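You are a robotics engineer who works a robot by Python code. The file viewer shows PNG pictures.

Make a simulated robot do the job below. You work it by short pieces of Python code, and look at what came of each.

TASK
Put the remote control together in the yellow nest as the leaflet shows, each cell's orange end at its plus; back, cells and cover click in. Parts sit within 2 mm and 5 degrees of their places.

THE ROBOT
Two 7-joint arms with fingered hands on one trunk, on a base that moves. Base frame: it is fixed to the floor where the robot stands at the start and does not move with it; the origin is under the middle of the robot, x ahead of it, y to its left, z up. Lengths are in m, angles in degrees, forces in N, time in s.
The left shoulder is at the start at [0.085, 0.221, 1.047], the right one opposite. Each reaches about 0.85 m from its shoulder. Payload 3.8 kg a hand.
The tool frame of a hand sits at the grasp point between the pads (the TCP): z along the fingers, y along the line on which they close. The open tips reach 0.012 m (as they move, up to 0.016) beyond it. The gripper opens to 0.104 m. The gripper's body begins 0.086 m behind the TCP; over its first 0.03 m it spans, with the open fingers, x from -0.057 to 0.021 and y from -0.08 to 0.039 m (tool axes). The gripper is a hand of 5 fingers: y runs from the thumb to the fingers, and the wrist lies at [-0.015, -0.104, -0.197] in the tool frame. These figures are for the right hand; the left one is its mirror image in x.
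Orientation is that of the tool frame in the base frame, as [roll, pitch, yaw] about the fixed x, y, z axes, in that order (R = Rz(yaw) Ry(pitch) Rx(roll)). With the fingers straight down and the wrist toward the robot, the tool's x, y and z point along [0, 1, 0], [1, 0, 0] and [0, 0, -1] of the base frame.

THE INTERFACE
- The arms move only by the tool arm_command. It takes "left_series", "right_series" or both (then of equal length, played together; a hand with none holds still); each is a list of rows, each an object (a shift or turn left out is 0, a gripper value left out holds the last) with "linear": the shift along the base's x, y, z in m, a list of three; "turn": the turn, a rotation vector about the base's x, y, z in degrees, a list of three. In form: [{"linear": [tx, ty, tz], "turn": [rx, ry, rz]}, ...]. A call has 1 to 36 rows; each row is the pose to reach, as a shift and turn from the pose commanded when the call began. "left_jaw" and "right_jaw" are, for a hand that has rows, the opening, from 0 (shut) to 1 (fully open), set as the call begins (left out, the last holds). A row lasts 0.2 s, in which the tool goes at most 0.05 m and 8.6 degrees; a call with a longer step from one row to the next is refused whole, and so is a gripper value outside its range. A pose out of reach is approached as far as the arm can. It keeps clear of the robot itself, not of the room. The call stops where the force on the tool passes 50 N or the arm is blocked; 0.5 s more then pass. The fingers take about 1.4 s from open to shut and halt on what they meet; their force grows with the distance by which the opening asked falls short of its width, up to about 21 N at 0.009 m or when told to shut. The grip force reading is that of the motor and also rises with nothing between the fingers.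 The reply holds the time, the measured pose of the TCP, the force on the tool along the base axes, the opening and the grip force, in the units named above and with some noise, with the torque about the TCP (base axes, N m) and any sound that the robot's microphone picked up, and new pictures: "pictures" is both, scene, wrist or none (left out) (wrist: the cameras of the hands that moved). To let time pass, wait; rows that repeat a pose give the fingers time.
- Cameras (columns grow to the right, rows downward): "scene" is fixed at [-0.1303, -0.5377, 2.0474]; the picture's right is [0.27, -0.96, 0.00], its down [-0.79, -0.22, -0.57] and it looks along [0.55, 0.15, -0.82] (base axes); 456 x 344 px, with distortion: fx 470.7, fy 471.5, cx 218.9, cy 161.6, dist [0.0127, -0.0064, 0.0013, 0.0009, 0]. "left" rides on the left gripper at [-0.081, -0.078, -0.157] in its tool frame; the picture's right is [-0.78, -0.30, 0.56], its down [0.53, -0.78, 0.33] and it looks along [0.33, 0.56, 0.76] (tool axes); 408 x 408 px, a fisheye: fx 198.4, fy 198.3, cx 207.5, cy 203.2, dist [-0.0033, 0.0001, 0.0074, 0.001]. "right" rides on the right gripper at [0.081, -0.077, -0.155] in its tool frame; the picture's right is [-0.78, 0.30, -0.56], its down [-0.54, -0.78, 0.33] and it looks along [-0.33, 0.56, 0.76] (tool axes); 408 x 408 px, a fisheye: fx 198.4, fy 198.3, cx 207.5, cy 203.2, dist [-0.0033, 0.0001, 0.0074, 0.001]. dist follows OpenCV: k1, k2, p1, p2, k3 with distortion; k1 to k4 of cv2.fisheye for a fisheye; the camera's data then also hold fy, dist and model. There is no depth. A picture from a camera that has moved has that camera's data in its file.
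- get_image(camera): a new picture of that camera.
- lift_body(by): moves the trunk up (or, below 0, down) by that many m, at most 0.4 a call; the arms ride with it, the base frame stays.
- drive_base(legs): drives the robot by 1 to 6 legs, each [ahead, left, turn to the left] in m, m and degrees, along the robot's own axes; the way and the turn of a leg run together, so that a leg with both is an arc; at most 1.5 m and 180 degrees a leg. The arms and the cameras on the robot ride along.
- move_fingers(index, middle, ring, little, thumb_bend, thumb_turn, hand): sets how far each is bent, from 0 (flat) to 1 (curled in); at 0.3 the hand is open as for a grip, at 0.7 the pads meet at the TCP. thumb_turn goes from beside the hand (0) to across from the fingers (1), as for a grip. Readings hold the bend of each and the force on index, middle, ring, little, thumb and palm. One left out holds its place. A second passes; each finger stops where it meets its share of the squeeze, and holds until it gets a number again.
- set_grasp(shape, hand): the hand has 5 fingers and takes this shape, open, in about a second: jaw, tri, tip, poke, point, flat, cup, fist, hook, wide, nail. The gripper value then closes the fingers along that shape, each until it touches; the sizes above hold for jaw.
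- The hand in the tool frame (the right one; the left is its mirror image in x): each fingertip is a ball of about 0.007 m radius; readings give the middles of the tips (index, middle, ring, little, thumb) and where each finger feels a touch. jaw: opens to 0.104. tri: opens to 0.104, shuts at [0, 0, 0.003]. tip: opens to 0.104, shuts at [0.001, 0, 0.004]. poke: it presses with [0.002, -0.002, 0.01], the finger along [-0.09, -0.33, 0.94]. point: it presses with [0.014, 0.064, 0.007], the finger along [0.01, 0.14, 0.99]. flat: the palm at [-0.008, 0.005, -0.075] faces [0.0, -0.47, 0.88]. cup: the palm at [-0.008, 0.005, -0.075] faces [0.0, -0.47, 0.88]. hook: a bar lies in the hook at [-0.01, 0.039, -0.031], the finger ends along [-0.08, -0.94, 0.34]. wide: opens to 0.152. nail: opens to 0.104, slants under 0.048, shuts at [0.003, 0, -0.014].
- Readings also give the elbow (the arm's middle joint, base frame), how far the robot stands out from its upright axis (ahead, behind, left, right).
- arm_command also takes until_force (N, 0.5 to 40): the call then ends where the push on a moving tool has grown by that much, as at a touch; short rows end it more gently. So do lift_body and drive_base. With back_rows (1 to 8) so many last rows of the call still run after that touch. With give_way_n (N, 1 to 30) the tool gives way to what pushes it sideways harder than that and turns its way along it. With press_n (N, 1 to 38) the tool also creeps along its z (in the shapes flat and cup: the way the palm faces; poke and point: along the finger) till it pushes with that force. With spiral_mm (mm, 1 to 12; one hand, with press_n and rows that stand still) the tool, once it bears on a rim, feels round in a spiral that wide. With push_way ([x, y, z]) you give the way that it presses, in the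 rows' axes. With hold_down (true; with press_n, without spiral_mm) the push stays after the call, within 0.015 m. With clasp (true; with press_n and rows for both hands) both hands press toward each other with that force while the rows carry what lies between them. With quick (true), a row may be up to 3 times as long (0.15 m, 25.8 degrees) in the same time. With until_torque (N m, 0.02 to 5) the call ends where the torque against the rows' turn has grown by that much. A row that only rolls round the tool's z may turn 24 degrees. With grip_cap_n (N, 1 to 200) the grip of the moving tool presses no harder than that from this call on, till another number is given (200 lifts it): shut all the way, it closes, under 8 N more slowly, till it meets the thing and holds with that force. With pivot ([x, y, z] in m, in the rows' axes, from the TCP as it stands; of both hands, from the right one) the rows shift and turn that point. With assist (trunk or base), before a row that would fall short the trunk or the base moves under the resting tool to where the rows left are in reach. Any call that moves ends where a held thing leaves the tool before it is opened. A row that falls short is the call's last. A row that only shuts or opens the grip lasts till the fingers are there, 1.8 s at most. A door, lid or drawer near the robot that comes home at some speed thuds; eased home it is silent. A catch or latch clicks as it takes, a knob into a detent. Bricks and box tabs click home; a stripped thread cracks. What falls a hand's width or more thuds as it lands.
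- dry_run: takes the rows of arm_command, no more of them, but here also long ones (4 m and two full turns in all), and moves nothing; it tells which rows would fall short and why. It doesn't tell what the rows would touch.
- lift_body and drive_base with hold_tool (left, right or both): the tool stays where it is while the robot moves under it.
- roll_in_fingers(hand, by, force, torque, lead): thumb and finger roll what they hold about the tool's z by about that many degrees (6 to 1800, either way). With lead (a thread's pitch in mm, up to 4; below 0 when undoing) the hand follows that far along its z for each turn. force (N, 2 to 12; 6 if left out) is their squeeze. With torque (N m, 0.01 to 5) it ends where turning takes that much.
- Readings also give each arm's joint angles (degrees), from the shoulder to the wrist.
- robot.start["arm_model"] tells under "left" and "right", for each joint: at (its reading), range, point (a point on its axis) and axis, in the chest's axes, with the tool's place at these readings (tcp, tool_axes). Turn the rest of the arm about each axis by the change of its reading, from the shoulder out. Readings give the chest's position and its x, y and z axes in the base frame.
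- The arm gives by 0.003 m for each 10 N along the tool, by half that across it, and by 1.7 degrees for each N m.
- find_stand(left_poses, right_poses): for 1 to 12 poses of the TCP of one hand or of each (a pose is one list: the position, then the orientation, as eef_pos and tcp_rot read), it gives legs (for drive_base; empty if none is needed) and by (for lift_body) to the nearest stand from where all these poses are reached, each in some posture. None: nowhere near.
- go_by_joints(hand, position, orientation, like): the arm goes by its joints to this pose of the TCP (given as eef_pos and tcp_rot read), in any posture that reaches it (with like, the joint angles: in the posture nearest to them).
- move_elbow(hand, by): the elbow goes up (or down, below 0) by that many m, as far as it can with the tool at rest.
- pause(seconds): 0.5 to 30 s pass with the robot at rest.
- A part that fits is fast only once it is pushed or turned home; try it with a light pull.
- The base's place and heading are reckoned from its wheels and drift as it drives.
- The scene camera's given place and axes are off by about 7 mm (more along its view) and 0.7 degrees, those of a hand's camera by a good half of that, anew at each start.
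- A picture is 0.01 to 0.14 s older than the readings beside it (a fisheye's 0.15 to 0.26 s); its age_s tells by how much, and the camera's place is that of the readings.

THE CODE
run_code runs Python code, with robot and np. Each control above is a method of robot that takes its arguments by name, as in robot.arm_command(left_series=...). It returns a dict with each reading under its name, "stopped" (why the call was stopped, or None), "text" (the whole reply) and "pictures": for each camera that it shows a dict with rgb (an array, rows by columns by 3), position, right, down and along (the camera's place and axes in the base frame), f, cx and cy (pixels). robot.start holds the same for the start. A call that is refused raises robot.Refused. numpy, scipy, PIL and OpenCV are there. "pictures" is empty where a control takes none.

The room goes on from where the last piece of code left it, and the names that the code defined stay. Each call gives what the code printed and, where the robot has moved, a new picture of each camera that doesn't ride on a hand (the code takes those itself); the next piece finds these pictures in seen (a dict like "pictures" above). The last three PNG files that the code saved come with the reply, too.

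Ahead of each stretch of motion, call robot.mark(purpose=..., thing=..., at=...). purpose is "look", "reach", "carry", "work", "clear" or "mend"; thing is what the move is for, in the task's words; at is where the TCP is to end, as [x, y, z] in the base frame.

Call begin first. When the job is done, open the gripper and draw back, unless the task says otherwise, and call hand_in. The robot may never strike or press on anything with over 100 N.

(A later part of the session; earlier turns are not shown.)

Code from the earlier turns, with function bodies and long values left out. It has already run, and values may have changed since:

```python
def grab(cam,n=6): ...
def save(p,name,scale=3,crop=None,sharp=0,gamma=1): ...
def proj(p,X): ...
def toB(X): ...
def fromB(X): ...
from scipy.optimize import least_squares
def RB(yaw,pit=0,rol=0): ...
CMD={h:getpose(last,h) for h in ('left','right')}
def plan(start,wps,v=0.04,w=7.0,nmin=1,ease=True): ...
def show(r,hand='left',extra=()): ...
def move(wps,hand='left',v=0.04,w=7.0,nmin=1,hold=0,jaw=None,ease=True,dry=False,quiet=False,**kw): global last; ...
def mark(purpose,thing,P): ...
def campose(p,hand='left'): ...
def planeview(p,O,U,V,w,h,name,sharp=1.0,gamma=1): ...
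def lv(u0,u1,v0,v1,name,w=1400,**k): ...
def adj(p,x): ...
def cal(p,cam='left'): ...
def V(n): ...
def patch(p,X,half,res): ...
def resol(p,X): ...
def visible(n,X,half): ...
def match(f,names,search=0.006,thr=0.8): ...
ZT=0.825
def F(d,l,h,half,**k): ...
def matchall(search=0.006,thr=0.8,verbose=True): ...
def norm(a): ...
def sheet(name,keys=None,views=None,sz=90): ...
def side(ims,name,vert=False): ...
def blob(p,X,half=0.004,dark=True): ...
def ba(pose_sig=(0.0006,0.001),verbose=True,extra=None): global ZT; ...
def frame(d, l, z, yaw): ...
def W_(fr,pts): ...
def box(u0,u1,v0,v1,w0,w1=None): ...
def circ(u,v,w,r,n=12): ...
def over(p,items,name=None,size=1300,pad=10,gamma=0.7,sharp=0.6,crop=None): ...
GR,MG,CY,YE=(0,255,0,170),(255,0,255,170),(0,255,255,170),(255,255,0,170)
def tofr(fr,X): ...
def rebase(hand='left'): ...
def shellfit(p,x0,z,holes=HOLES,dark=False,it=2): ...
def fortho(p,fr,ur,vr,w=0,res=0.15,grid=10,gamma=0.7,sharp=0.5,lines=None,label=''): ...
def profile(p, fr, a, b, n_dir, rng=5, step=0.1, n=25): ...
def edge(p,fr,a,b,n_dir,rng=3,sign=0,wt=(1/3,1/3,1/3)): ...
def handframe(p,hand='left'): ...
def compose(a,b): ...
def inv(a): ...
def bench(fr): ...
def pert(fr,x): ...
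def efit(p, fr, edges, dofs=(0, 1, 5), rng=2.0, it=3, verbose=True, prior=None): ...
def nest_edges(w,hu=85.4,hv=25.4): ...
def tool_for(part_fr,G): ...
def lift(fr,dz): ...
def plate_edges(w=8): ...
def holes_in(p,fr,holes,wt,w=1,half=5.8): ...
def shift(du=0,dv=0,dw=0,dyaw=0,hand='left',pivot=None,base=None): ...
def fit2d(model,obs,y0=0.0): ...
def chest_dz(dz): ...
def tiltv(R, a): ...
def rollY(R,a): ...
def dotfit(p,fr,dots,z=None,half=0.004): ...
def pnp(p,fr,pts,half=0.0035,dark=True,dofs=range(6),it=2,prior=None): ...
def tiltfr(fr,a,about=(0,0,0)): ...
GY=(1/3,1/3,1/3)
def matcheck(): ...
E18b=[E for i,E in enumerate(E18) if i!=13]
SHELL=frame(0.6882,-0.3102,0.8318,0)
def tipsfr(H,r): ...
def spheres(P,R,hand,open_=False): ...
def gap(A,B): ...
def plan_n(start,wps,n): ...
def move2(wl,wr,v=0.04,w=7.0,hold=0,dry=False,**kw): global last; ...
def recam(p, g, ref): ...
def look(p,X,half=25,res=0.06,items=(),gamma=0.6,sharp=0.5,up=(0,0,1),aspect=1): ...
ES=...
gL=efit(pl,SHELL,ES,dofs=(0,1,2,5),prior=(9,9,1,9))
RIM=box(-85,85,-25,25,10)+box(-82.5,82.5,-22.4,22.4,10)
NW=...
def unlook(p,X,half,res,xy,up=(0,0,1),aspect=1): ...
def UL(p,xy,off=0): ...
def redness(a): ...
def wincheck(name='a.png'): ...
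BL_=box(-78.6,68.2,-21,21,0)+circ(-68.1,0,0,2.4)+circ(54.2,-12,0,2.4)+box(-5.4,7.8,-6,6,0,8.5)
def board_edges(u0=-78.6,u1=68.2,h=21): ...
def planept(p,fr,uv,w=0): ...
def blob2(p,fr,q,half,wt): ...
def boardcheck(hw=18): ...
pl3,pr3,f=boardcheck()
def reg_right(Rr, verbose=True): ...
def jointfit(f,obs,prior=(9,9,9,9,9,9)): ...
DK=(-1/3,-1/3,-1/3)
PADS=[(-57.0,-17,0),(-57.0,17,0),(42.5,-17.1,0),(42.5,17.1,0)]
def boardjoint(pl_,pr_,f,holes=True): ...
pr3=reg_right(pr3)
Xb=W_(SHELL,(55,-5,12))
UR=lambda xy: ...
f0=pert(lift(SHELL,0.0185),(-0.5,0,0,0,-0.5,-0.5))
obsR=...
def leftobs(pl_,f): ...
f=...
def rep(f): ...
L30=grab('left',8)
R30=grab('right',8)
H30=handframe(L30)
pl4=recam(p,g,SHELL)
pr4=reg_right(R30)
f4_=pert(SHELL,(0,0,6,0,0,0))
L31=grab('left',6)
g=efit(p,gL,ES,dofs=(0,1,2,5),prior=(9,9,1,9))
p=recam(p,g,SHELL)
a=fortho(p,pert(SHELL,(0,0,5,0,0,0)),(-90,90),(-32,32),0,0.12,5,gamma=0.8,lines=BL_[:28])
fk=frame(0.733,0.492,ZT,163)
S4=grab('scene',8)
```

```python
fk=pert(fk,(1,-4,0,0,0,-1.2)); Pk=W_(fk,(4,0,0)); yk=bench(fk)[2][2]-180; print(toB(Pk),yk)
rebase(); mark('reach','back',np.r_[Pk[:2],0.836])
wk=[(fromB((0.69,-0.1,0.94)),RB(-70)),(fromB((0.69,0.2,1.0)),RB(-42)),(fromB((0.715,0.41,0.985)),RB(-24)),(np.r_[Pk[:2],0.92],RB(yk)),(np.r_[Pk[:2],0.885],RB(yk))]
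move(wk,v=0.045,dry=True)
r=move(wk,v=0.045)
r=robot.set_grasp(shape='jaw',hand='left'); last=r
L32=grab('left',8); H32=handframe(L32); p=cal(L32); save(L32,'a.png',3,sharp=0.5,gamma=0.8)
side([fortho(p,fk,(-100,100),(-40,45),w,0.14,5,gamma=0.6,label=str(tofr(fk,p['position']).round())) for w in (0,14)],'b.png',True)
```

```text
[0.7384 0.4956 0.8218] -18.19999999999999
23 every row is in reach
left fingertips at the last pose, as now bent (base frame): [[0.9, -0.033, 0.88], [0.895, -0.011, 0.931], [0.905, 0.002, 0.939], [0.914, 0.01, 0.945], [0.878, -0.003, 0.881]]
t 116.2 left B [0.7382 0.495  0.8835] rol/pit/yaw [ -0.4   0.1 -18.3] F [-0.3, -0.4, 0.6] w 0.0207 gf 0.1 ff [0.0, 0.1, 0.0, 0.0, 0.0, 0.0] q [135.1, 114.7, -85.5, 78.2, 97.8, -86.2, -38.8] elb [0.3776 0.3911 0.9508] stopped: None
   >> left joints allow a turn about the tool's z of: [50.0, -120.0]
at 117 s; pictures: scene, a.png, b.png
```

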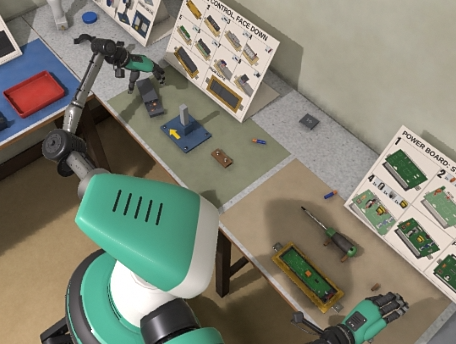

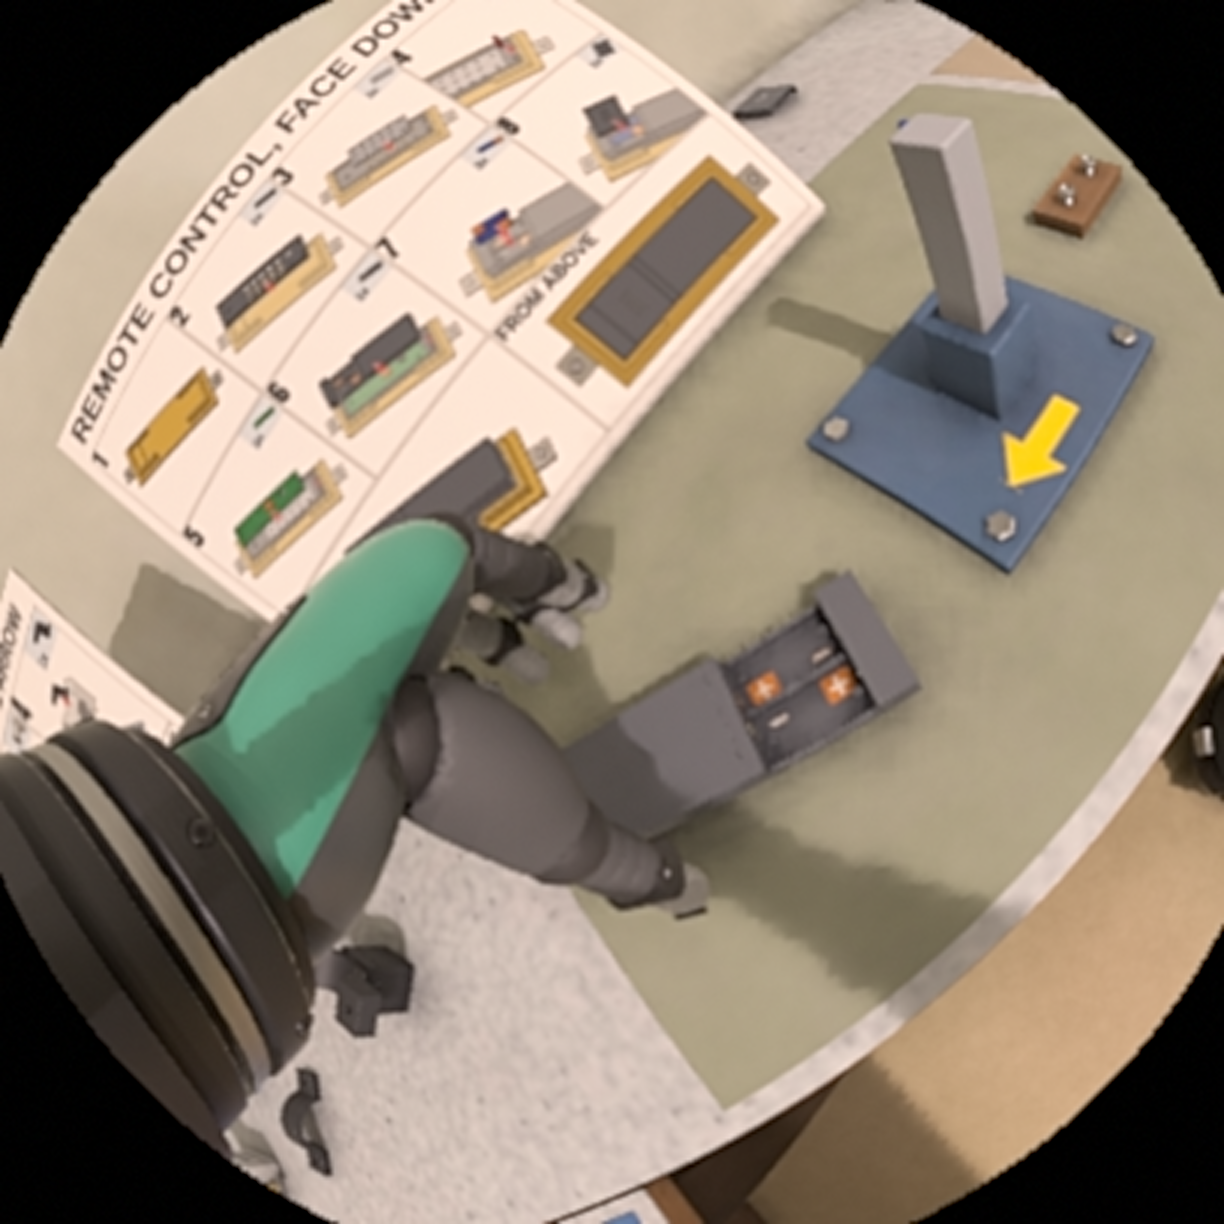

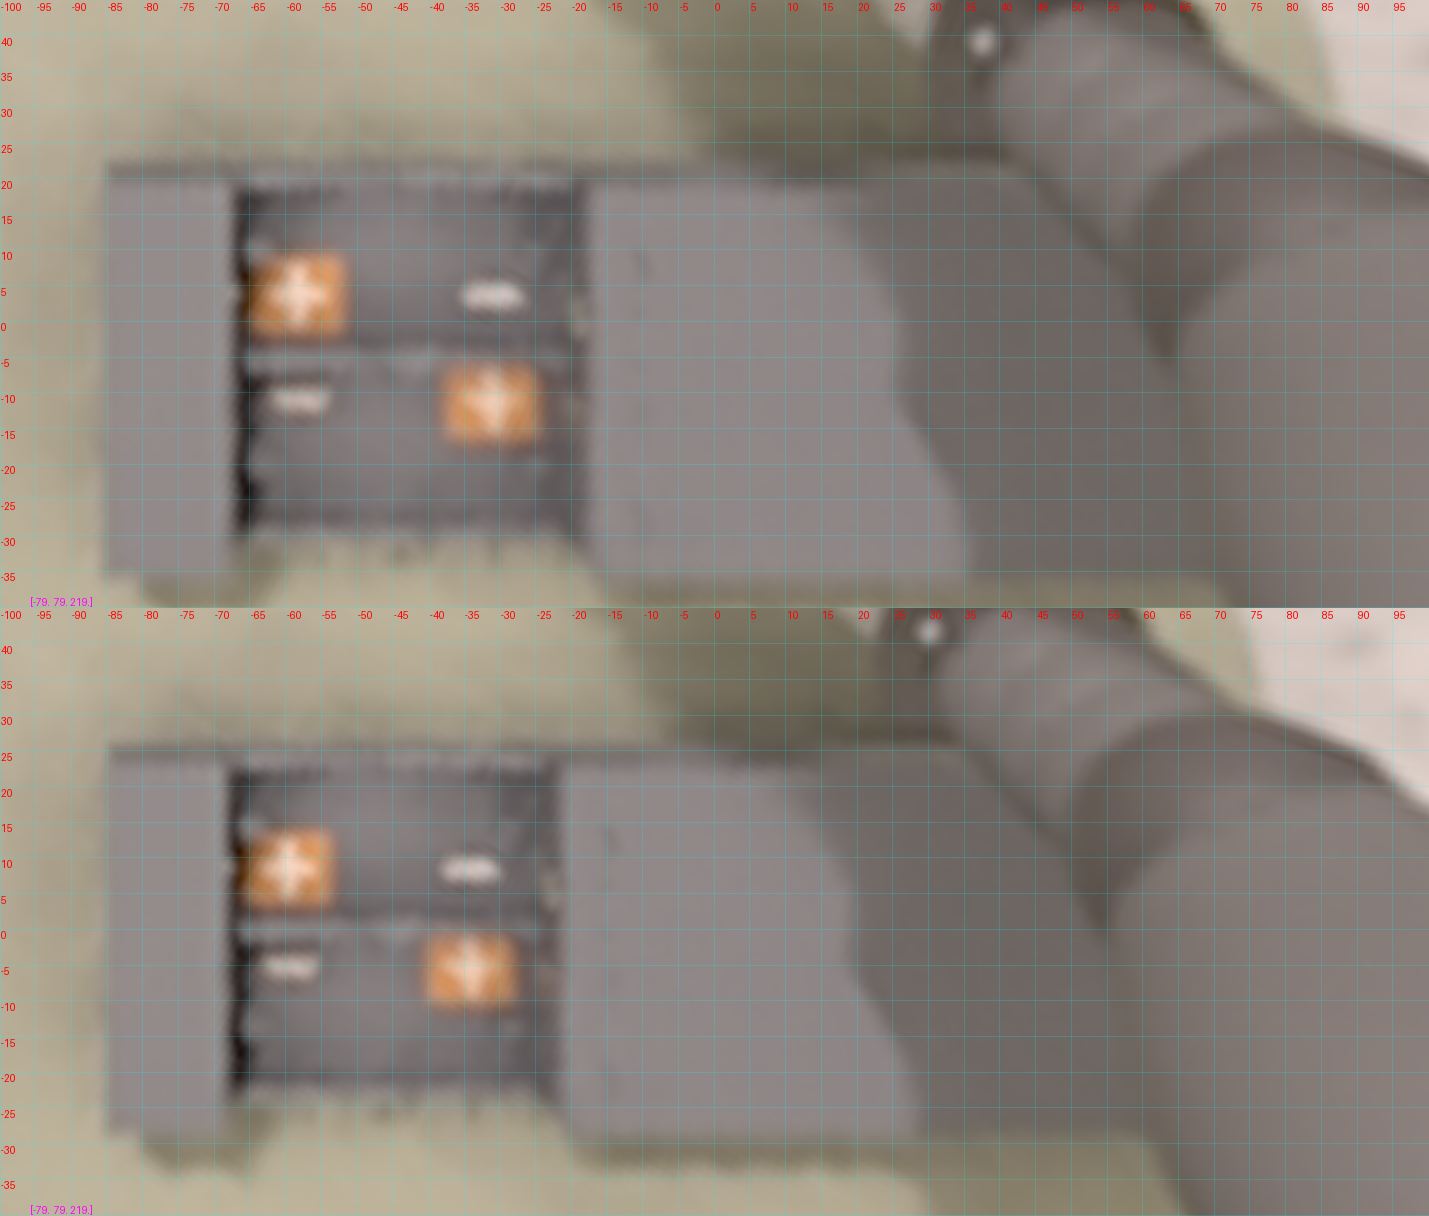

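```python
fk=pert(fk,(0.3,-1.3,0,0,0,-0.15)); Pk=W_(fk,(3,0,0)); yk=bench(fk)[2][2]-180; rebase()
r=move([(np.r_[Pk[:2],0.86],RB(yk)),(np.r_[Pk[:2],0.8375],RB(yk))],jaw=0.63,v=0.009,hold=1)
L33=grab('left',6); H33=handframe(L33); p=cal(L33); print(toB(H33[0]),toB(Pk),r['left_fingertips'])
BK=box(-85,85,-25,25,17.5)
a=fortho(p,fk,(-100,100),(-40,45),17.5,0.14,5,gamma=0.6,lines=BK)
r=move([shift(0,0,0)],jaw=0,grip_cap_n=14,hold=3); print(r['left_fingertips'])
L34=grab('left',6); H34=handframe(L34); p=cal(L34)
b=fortho(p,fk,(-100,100),(-40,45),17.5,0.14,5,gamma=0.6,lines=BK); side([a,b],'a.png',True)
```

```text
t 119.2 left B [0.7426 0.4955 0.838 ] rol/pit/yaw [  0.2  -0.3 -18.4] F [0.3, 0.4, 0.3] w 0.0682 gf 0.0 ff [0.1, 0.0, 0.0, 0.0, 0.0, 0.1] q [134.2, 117.5, -92.0, 80.5, 99.2, -79.2, -40.7] elb [0.3675 0.3856 0.9435] stopped: None
   >> left joints allow a turn about the tool's z of: [60.0, -140.0]
[0.7401 0.4946 0.8391] [0.7394 0.4945 0.8218] [[-0.006, 0.0403, 0.0045], [0.0117, 0.0403, 0.0041], [0.0272, 0.0411, 0.0004], [0.0433, 0.0412, -0.0115], [-0.0001, -0.0413, 0.0026]]
t 121.2 left B [0.7427 0.4955 0.838 ] rol/pit/yaw [  0.2  -0.3 -18.4] F [0.4, -1.1, -0.1] w 0.0408 gf 13.5 ff [8.1, 4.5, 2.4, 0.0, 14.9, 0.0] q [134.2, 117.5, -92.0, 80.5, 99.2, -79.2, -40.7] elb [0.3675 0.3856 0.9435] stopped: None
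   >> left_touch: [[-0.0071, 0.0209, 0.0049], [0.0112, 0.02, 0.0045], [0.0272, 0.0191, 0.0005], -, [-0.0008, -0.0292, 0.0027]]
   >> left joints allow a turn about the tool's z of: [60.0, -140.0]
[[-0.0062, 0.0257, 0.0045], [0.0108, 0.0247, 0.0044], [0.028, 0.025, 0.0005], [0.0434, 0.0215, -0.0118], [-0.0006, -0.0344, 0.0032]]
at 121 s; pictures: scene, a.png
```

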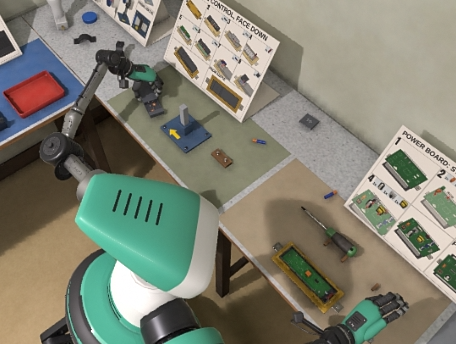

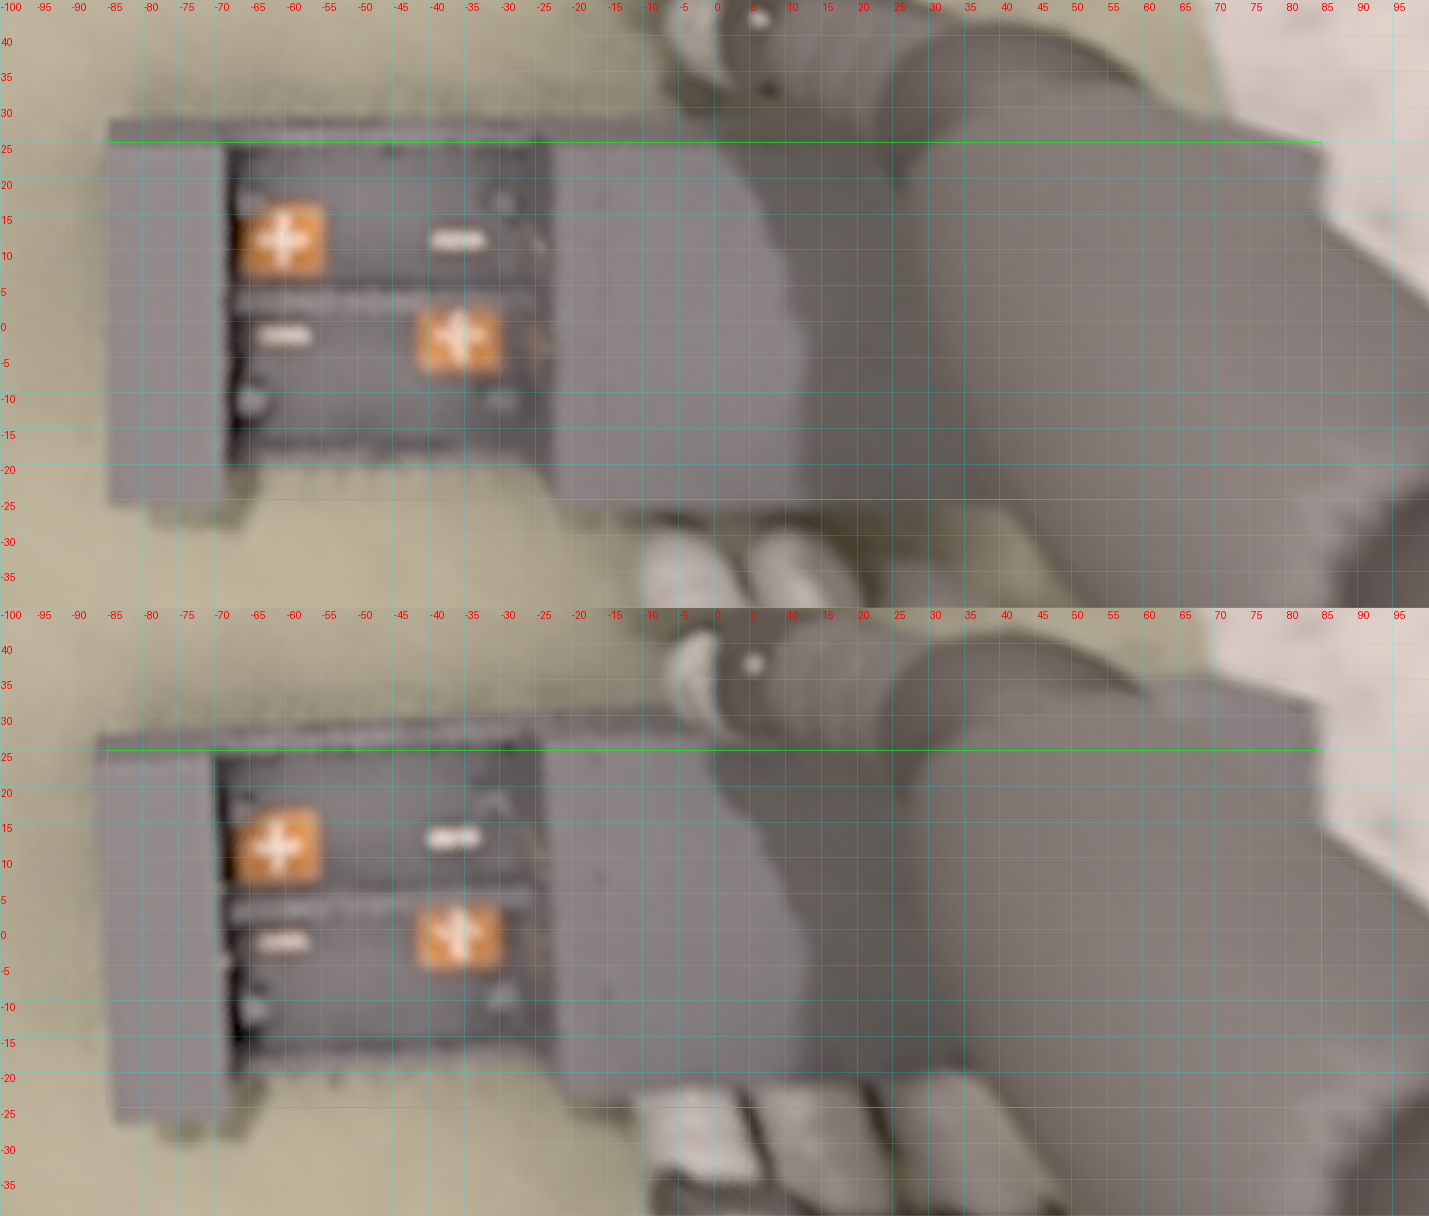

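```python
MARKS=[(-59,7,7),(-33,7,7),(-59,-7,7),(-33,-7,7)]
BRT=(0.2,0.4,0.4)
p=cal(L33); fk33=pert(fk,(0.3,-0.7,0,0,0,-0.2))
print([planept(p,fk33,blob2(p,fk33,q,5,BRT),7).round(2) for q in MARKS])
BKE=[((-85,-22,17.5),(-85,-2,17.5),(-1,0,0),-1,(-0.5,-0.5,1)),((-85,2,17.5),(-85,22,17.5),(-1,0,0),-1,(-0.5,-0.5,1)),((-83,-25,17.5),(-70,-25,17.5),(0,-1,0),-1,(-0.5,-0.5,1)),((85,16,17.5),(85,22,17.5),(1,0,0),1,GY),((-80,25,2),(-55,25,2),(0,1,0),-1,(-0.5,-0.5,1)),((-45,25,2),(-15,25,2),(0,1,0),-1,(-0.5,-0.5,1))]
print([edge(p,fk33,*E[:3],2.5,*E[3:]) for E in BKE])
fk34=pert(fk33,(-1,4,0,0,0,3.2)); fk34=efit(cal(L34),fk34,BKE); GK=compose(inv(H34),fk34); print(GK[0]*1000,bench(fk34))
rebase(); tg=tool_for(lift(SHELL,0.022),GK); print(toB(tg[0]),toB(tg[1][:,1]))
mark('carry','back',tg[0]-[0,0,0.012])
P0,R0_=CMD['left']
wb=[(P0+[0,0,0.03],R0_),(fromB((0.715,0.46,0.96)),RB(-25)),(fromB((0.69,0.3,0.995)),RB(-50)),(fromB((0.69,0.05,0.965)),RB(-105)),(fromB((0.69,-0.2,0.915)),RB(-165)),(tg[0]+fromB((0,0.015,0.018)),tg[1]),tg]
move(wb,v=0.042,w=7.5,dry=True)
```

```text
[array([-59.1 ,   8.01,   7.  ]), array([-33.36,   7.77,   7.  ]), array([-58.41,  -6.54,   7.  ]), array([-33.19,  -6.72,   7.  ])]
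[(np.float64(0.4), -8.4), (np.float64(0.7), -7.2), (np.float64(0.8), -6.5), (np.float64(0.3), 24.1), (np.float64(-0.9), -5.8), (np.float64(-0.6), -5.4)]
res [0.09, 0.3, 0.26, 1.79, 0.15, 0.06] str [-8.3, -7.6, -6.5, 26.1, -5.7, -5.5]
[-4.1917 -2.7832 17.3001] (array([0.7362, 0.4917, 0.8218]), 'tilt about u,v; yaw', array([  0.  ,   0.  , 164.67]))
[ 0.6851 -0.3142  0.8711] [-0.9985  0.0532 -0.0041]
27 every row is in reach
left fingertips at the last pose, as now bent (base frame): [[0.365, -0.631, 0.866], [0.355, -0.645, 0.866], [0.345, -0.658, 0.869], [0.339, -0.673, 0.882], [0.409, -0.672, 0.867]]
at 121 s; pictures: scene
```

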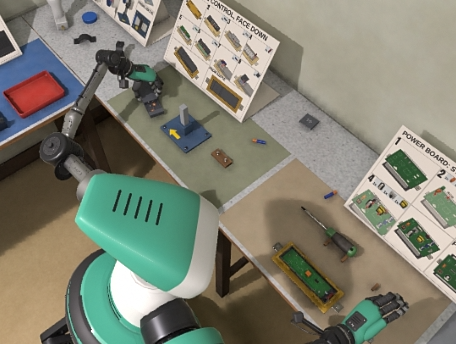

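```python
r=move(wb,v=0.042,w=7.5,hold=3)
L35=grab('left',8); R35=grab('right',8); H35=handframe(L35); p=cal(L35)
g=efit(p,SHELL,[E18b[i] for i in (1,2,3,4,5,6,7,8,12,13)],dofs=(0,1,2,5),prior=(9,9,1,9)); print(tofr(SHELL,g[0]),bench(g))
fk35=compose(H35,GK); print(bench(fk35))
over(p,[(fk35,box(-85,85,-25,25,2,17.5),GR),(g,box(-85,85,-25,25,10)+NW,MG)],'a.png',size=1500);
pr5=reg_right(R35); look(pr5,W_(SHELL,(65,-10,18)),38,0.08,[(fk35,box(-85,85,-25,25,2,17.5),GR),(SHELL,RIM,MG)],aspect=1.3).save('b.png')
look(pr5,W_(SHELL,(65,-10,18)),38,0.08,aspect=1.3).save('c.png')
```

```text
t 127.3 left B [ 0.6867 -0.3156  0.8702] rol/pit/yaw [  0.  -0. 177.] F [0.4, -0.5, -0.5] w 0.0399 gf 13.8 ff [7.4, 3.8, 2.4, 0.0, 13.7, 0.0] q [118.3, -7.7, -90.9, 45.6, 133.0, -107.9, -106.8] elb [ 0.6437 -0.0405  1.0373] stopped: None
   >> left_touch: [[-0.0065, 0.0207, 0.0041], [0.0108, 0.0192, 0.0044], [0.0278, 0.0195, -0.0011], -, [0.0001, -0.0297, 0.0028]]
   >> left joints allow a turn about the tool's z of: [10.0, -180.0]
res [-0.3, 0.31, 1.94, 0.3, 0.31, -0.19, -0.18, -0.26, -0.48, -0.04] str [-4.8, 8.2, 4.9, -13.9, -14.7, -11.0, -10.5, -10.3, 4.2, -5.7]
[-0.6691  0.8384  1.0911] (array([ 0.689 , -0.3095,  0.8329]), 'tilt about u,v; yaw', array([ 0.  ,  0.  , -0.21]))
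(array([ 0.6896, -0.311 ,  0.853 ]), 'tilt about u,v; yaw', array([-0.22,  0.21,  0.05]))
right cam shift [ 1.1 -0.9 -0.8  0.7]
at 127 s; pictures: scene, a.png, b.png, c.png
```

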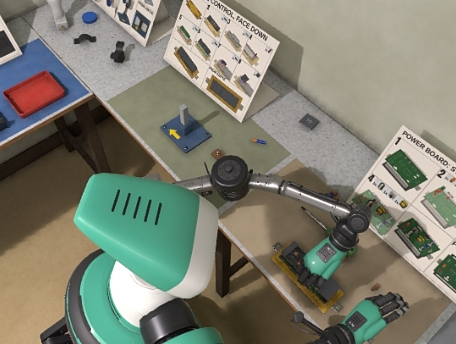

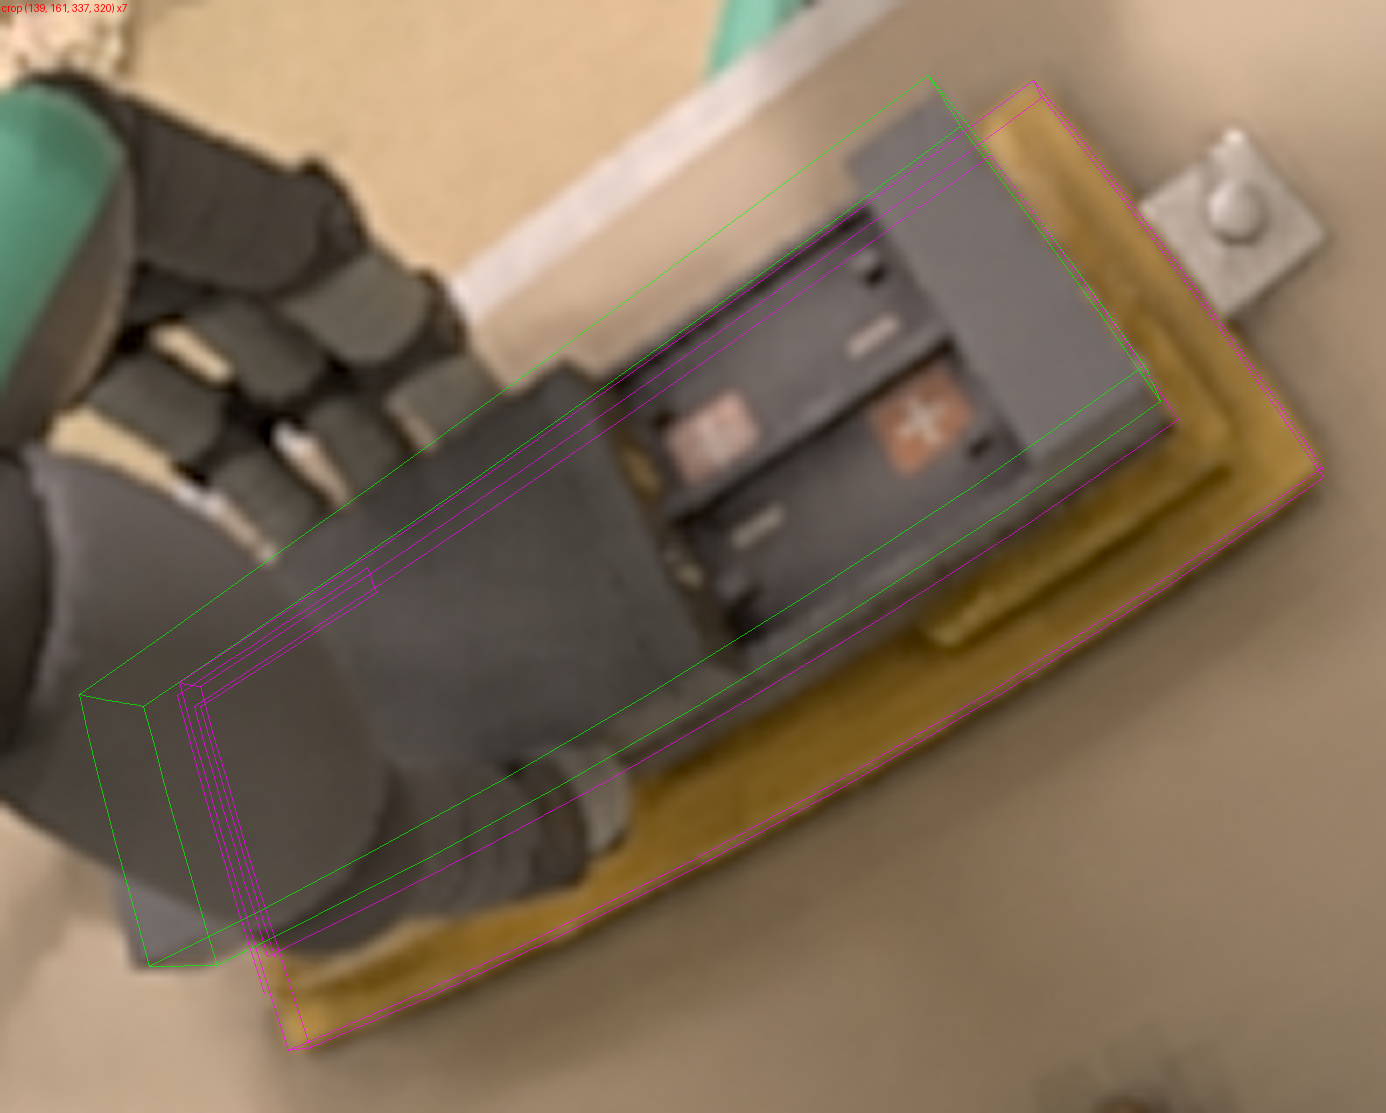

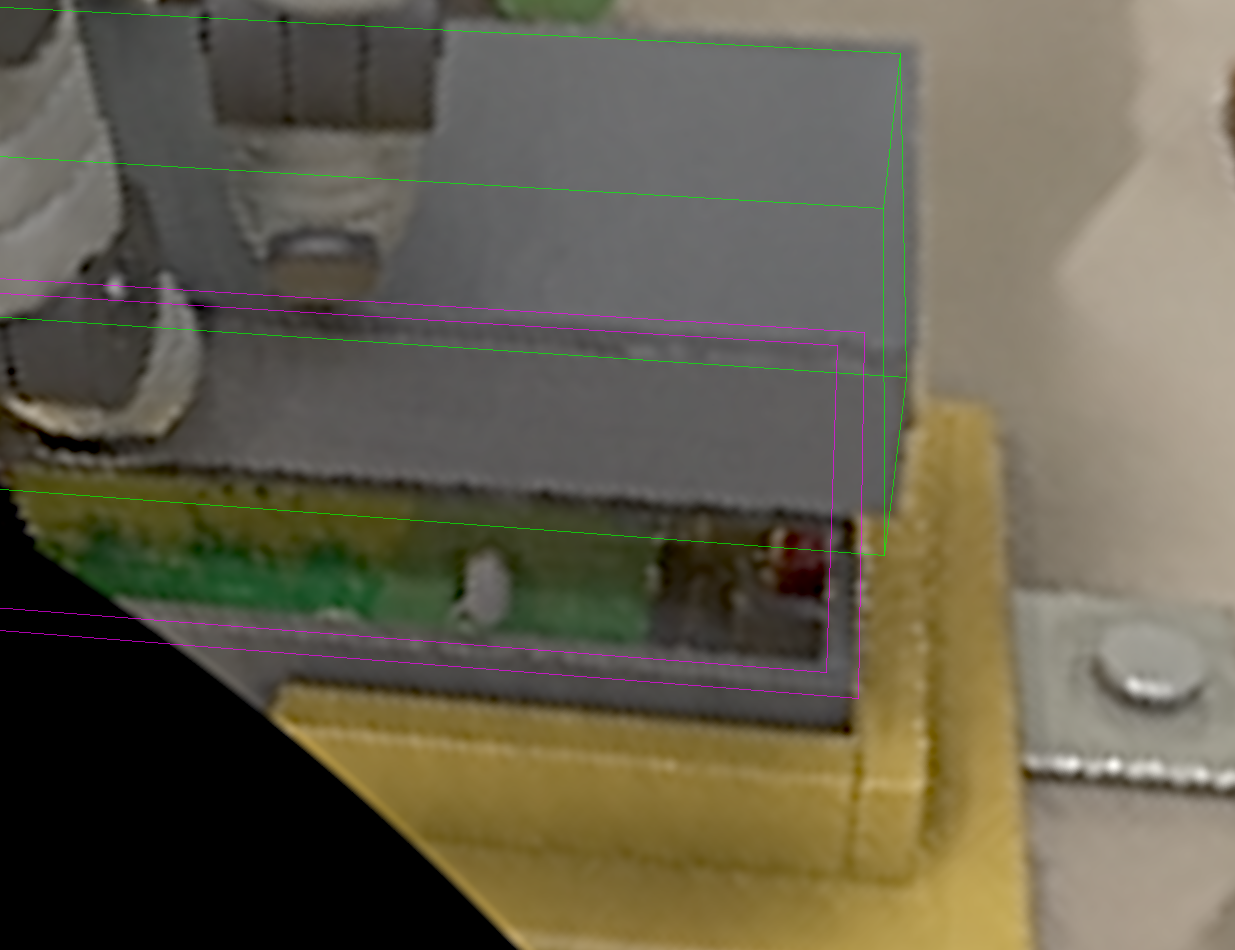

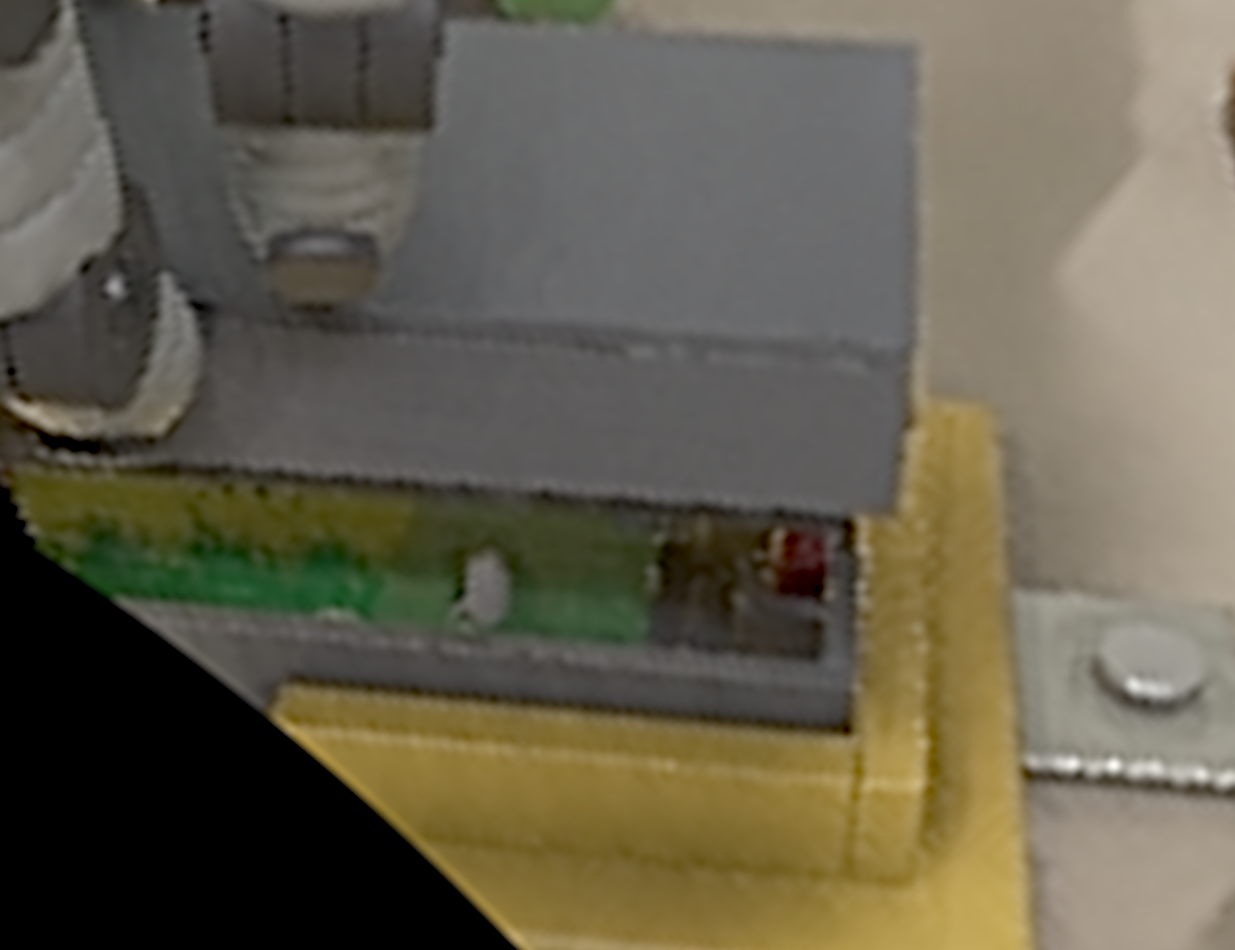

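```python
pl5=recam(cal(L35),g,SHELL)
ULc=lambda xy,c=(139,161),sc=7:np.array(c)+(np.array(xy)+0.5)/sc-0.5
Xk=W_(SHELL,(65,-10,18)); UR=lambda xy:unlook(pr5,Xk,38,0.08,xy,aspect=1.3)
f=compose(compose(SHELL,inv(g)),fk35); f=pert(f,(0,0,0,0,-1.5,0))
mk=[blob2(pl5,f,q,5.5,BRT) for q in MARKS]; print([(np.array(m)-(139,161)+.5)*7 for m in mk])
obsK=[(pl5,(-85,-25,17.5),ULc((934,97))),(pl5,(85,25,17.5),ULc((135,967))),(pr5,(85,25,17.5),UR((918,44))),(pr5,(85,-25,17.5),UR((913,352)))]
def lineobs(p,a,b,uv): return (p,np.array(a,float),np.array(b,float),uv)
lines=[lineobs(pl5,(-85,-25,17.5),(-15,-25,17.5),ULc((843,160))),lineobs(pl5,(-30,-25,17.5),(0,-25,17.5),ULc((567,358))),lineobs(pl5,(-85,-25,17.5),(-85,25,17.5),ULc((1137,368))),lineobs(pr5,(40,-25,17.5),(85,-25,17.5),UR((400,322))),lineobs(pr5,(40,25,17.5),(85,25,17.5),UR((470,22)))]
def dline(p,g,a,b,uv):
    Q=proj(p,W_(g,np.linspace(a,b,30))); i=min(np.linalg.norm(Q-uv,axis=1).argmin(),28); d=Q[i+1]-Q[i]; d/=np.linalg.norm(d); return (uv-Q[i])@np.array([-d[1],d[0]])
def fun(x):
    h=pert(f,x); wm,u0,wb_=x[6:9]
    return np.r_[np.concatenate([(proj(p,W_(h,q))-uv)/0.4 for p,q,uv in obsK]),[dline(p,h,a,b,uv)/0.4 for p,a,b,uv in lines],
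      np.concatenate([(proj(pl5,W_(h,(q[0]+u0,q[1],wm)))-uv)/0.25 for q,uv in zip(MARKS,mk)]),(proj(pr5,W_(h,(85,-25,wb_)))-UR((897,517)))/0.4,dline(pr5,h,np.array((25,-25,wb_)),np.array((85,-25,wb_)),UR((200,466)))/0.4,(wm-7.5)/1.5,u0/0.7]
s=least_squares(fun,np.r_[np.zeros(6),7,0,3]); print(s.x.round(2),np.sqrt(np.diag(np.linalg.inv(s.jac.T@s.jac))).round(2),s.fun.round(1))
fK=pert(f,s.x); WB_=s.x[8]; print(bench(fK),tofr(SHELL,fK[0]),[tofr(SHELL,W_(fK,(u,v,WB_))).round(1) for u in (-85,85) for v in (-25,25)])
over(pl5,[(fK,box(-85,85,-25,25,WB_,17.5),GR)],'a.png',size=1400);
look(pr5,Xk,38,0.08,[(fK,box(-85,85,-25,25,WB_,17.5),GR),(SHELL,RIM,MG)],aspect=1.3).save('b.png')
```

```text
[array([922.6502, 424.5944]), array([761.7764, 525.5174]), array([870.9145, 336.956 ]), array([720.5846, 429.8774])]
[ 0.71  1.2   1.39 -1.44  0.38 -1.29  5.88  0.01  4.03] [0.13 0.27 0.28 0.35 0.25 0.17 0.54 0.2  0.28] [ 3.4 -2.1 -0.3 -0.1  0.1  0.1  0.7  1.   0.6 -1.5  0.   0.1 -0.9  1.1 -2.9 -1.  -0.7  2.2 -1.  -2.1  5.3  1.1  0.7 -0.4 -1.1  0. ]
(array([ 0.69  , -0.3123,  0.8533]), 'tilt about u,v; yaw', array([-1.64, -0.93, -1.03])) [ 2.1136  1.8101 21.513 ] [array([-83.4, -21.5,  24.9]), array([-82.5,  28.4,  23.4]), array([ 86.6, -24.6,  27.6]), array([87.5, 25.4, 26.2])]
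at 127 s; pictures: a.png, b.png
```

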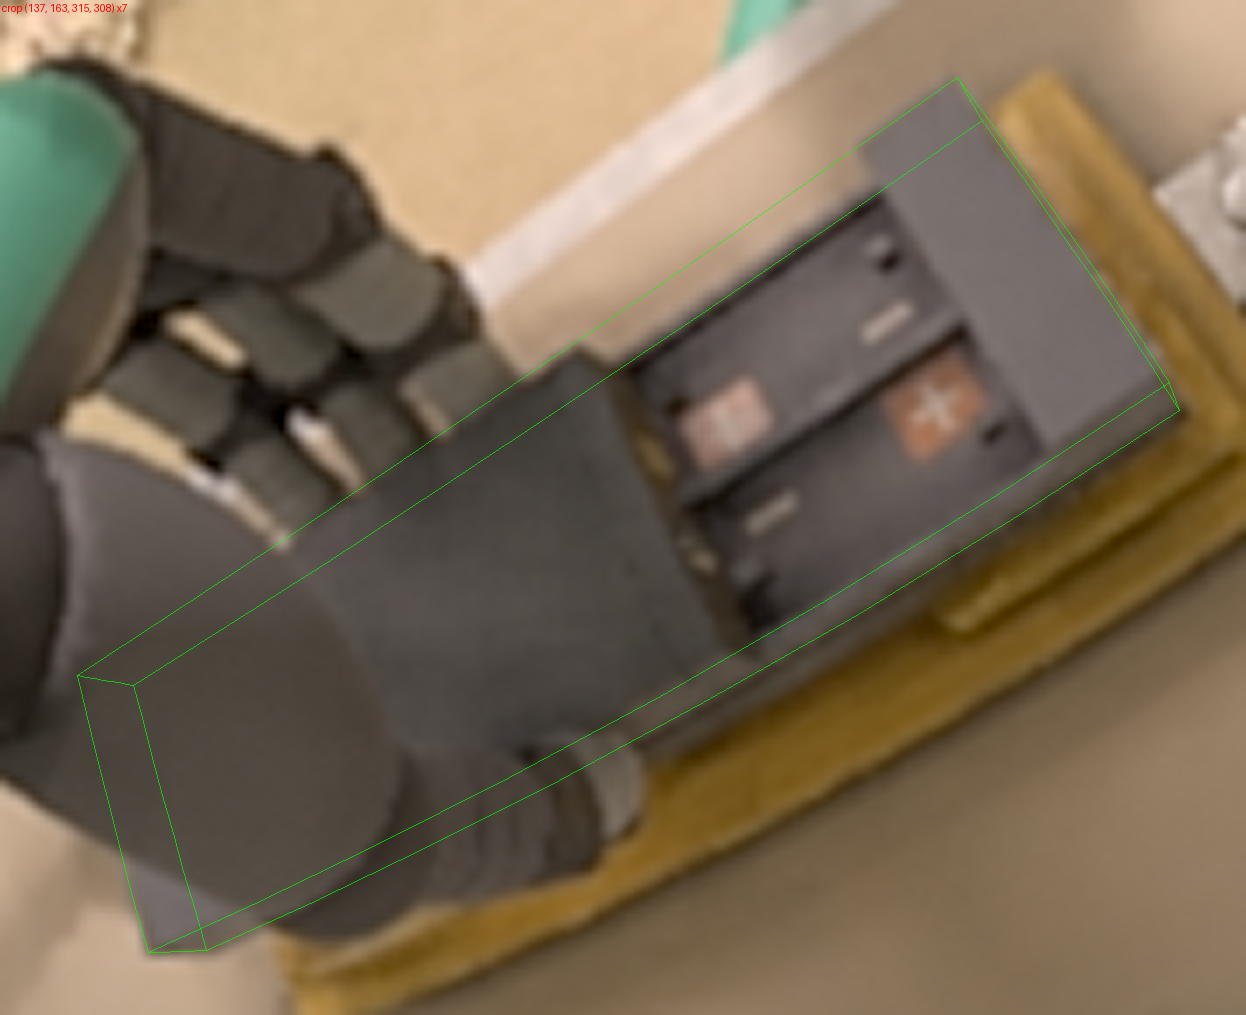

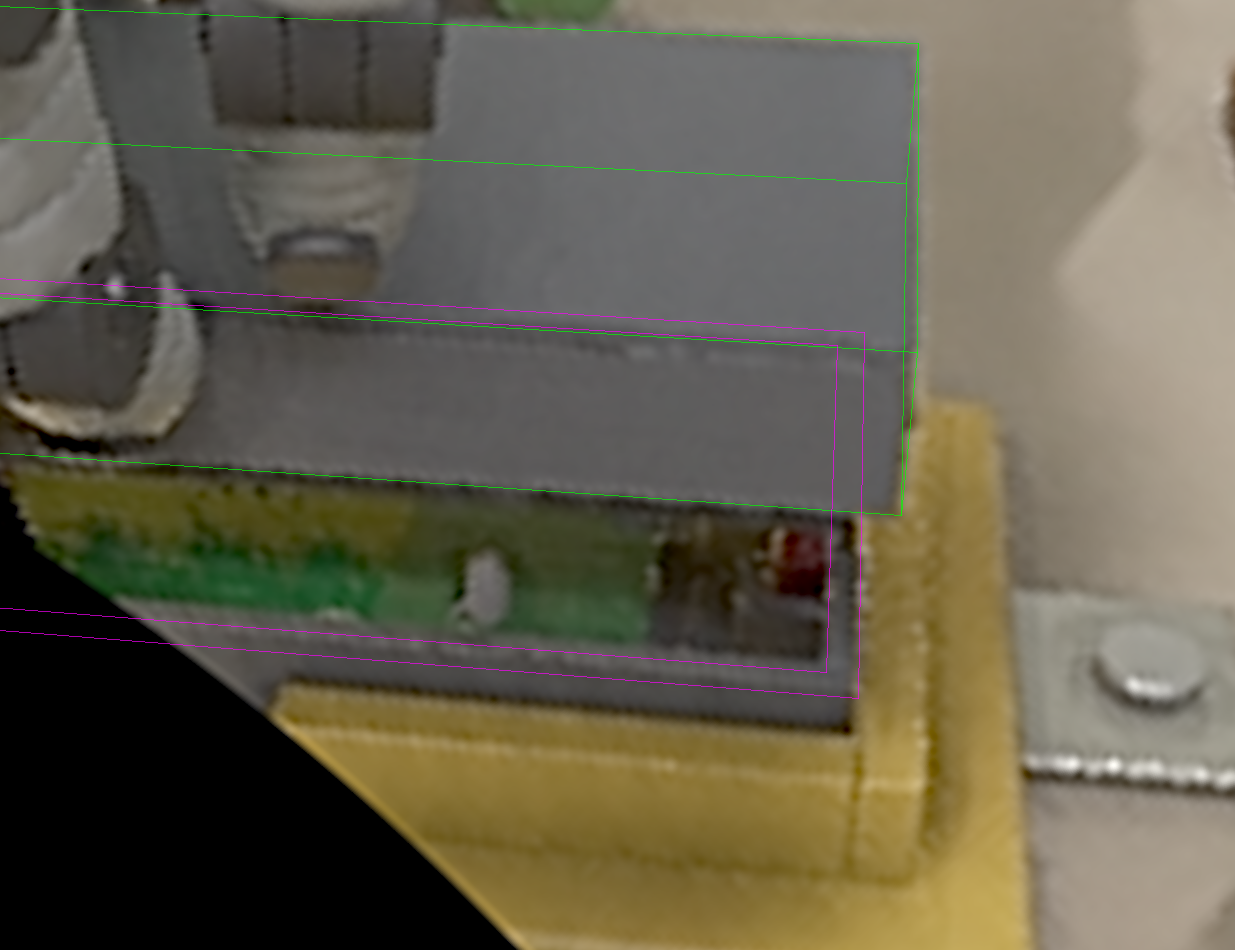

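```python
import inspect
Lp=grab('left',8); Rp=grab('right',8); Sp=grab('scene',4)
save(Lp,'l.png',3,gamma=0.7,sharp=0.5); save(Rp,'r.png',3,gamma=0.7,sharp=0.5); save(Sp,'s.png',3,gamma=0.8)
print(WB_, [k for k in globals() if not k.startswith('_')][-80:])
```

```text
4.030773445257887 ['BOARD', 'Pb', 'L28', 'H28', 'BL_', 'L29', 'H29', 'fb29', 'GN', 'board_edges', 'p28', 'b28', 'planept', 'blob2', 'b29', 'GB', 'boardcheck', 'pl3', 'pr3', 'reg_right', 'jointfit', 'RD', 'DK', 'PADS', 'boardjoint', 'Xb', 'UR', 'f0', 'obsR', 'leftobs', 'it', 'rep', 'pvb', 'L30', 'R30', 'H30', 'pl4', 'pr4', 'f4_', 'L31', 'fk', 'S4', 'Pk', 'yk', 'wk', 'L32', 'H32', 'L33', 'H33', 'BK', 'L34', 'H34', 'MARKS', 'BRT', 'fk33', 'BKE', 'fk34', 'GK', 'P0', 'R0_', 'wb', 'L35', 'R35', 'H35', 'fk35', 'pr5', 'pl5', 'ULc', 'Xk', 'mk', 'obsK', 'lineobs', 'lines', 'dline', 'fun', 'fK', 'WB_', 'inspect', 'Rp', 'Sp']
at 127 s; pictures: l.png, r.png, s.png
```

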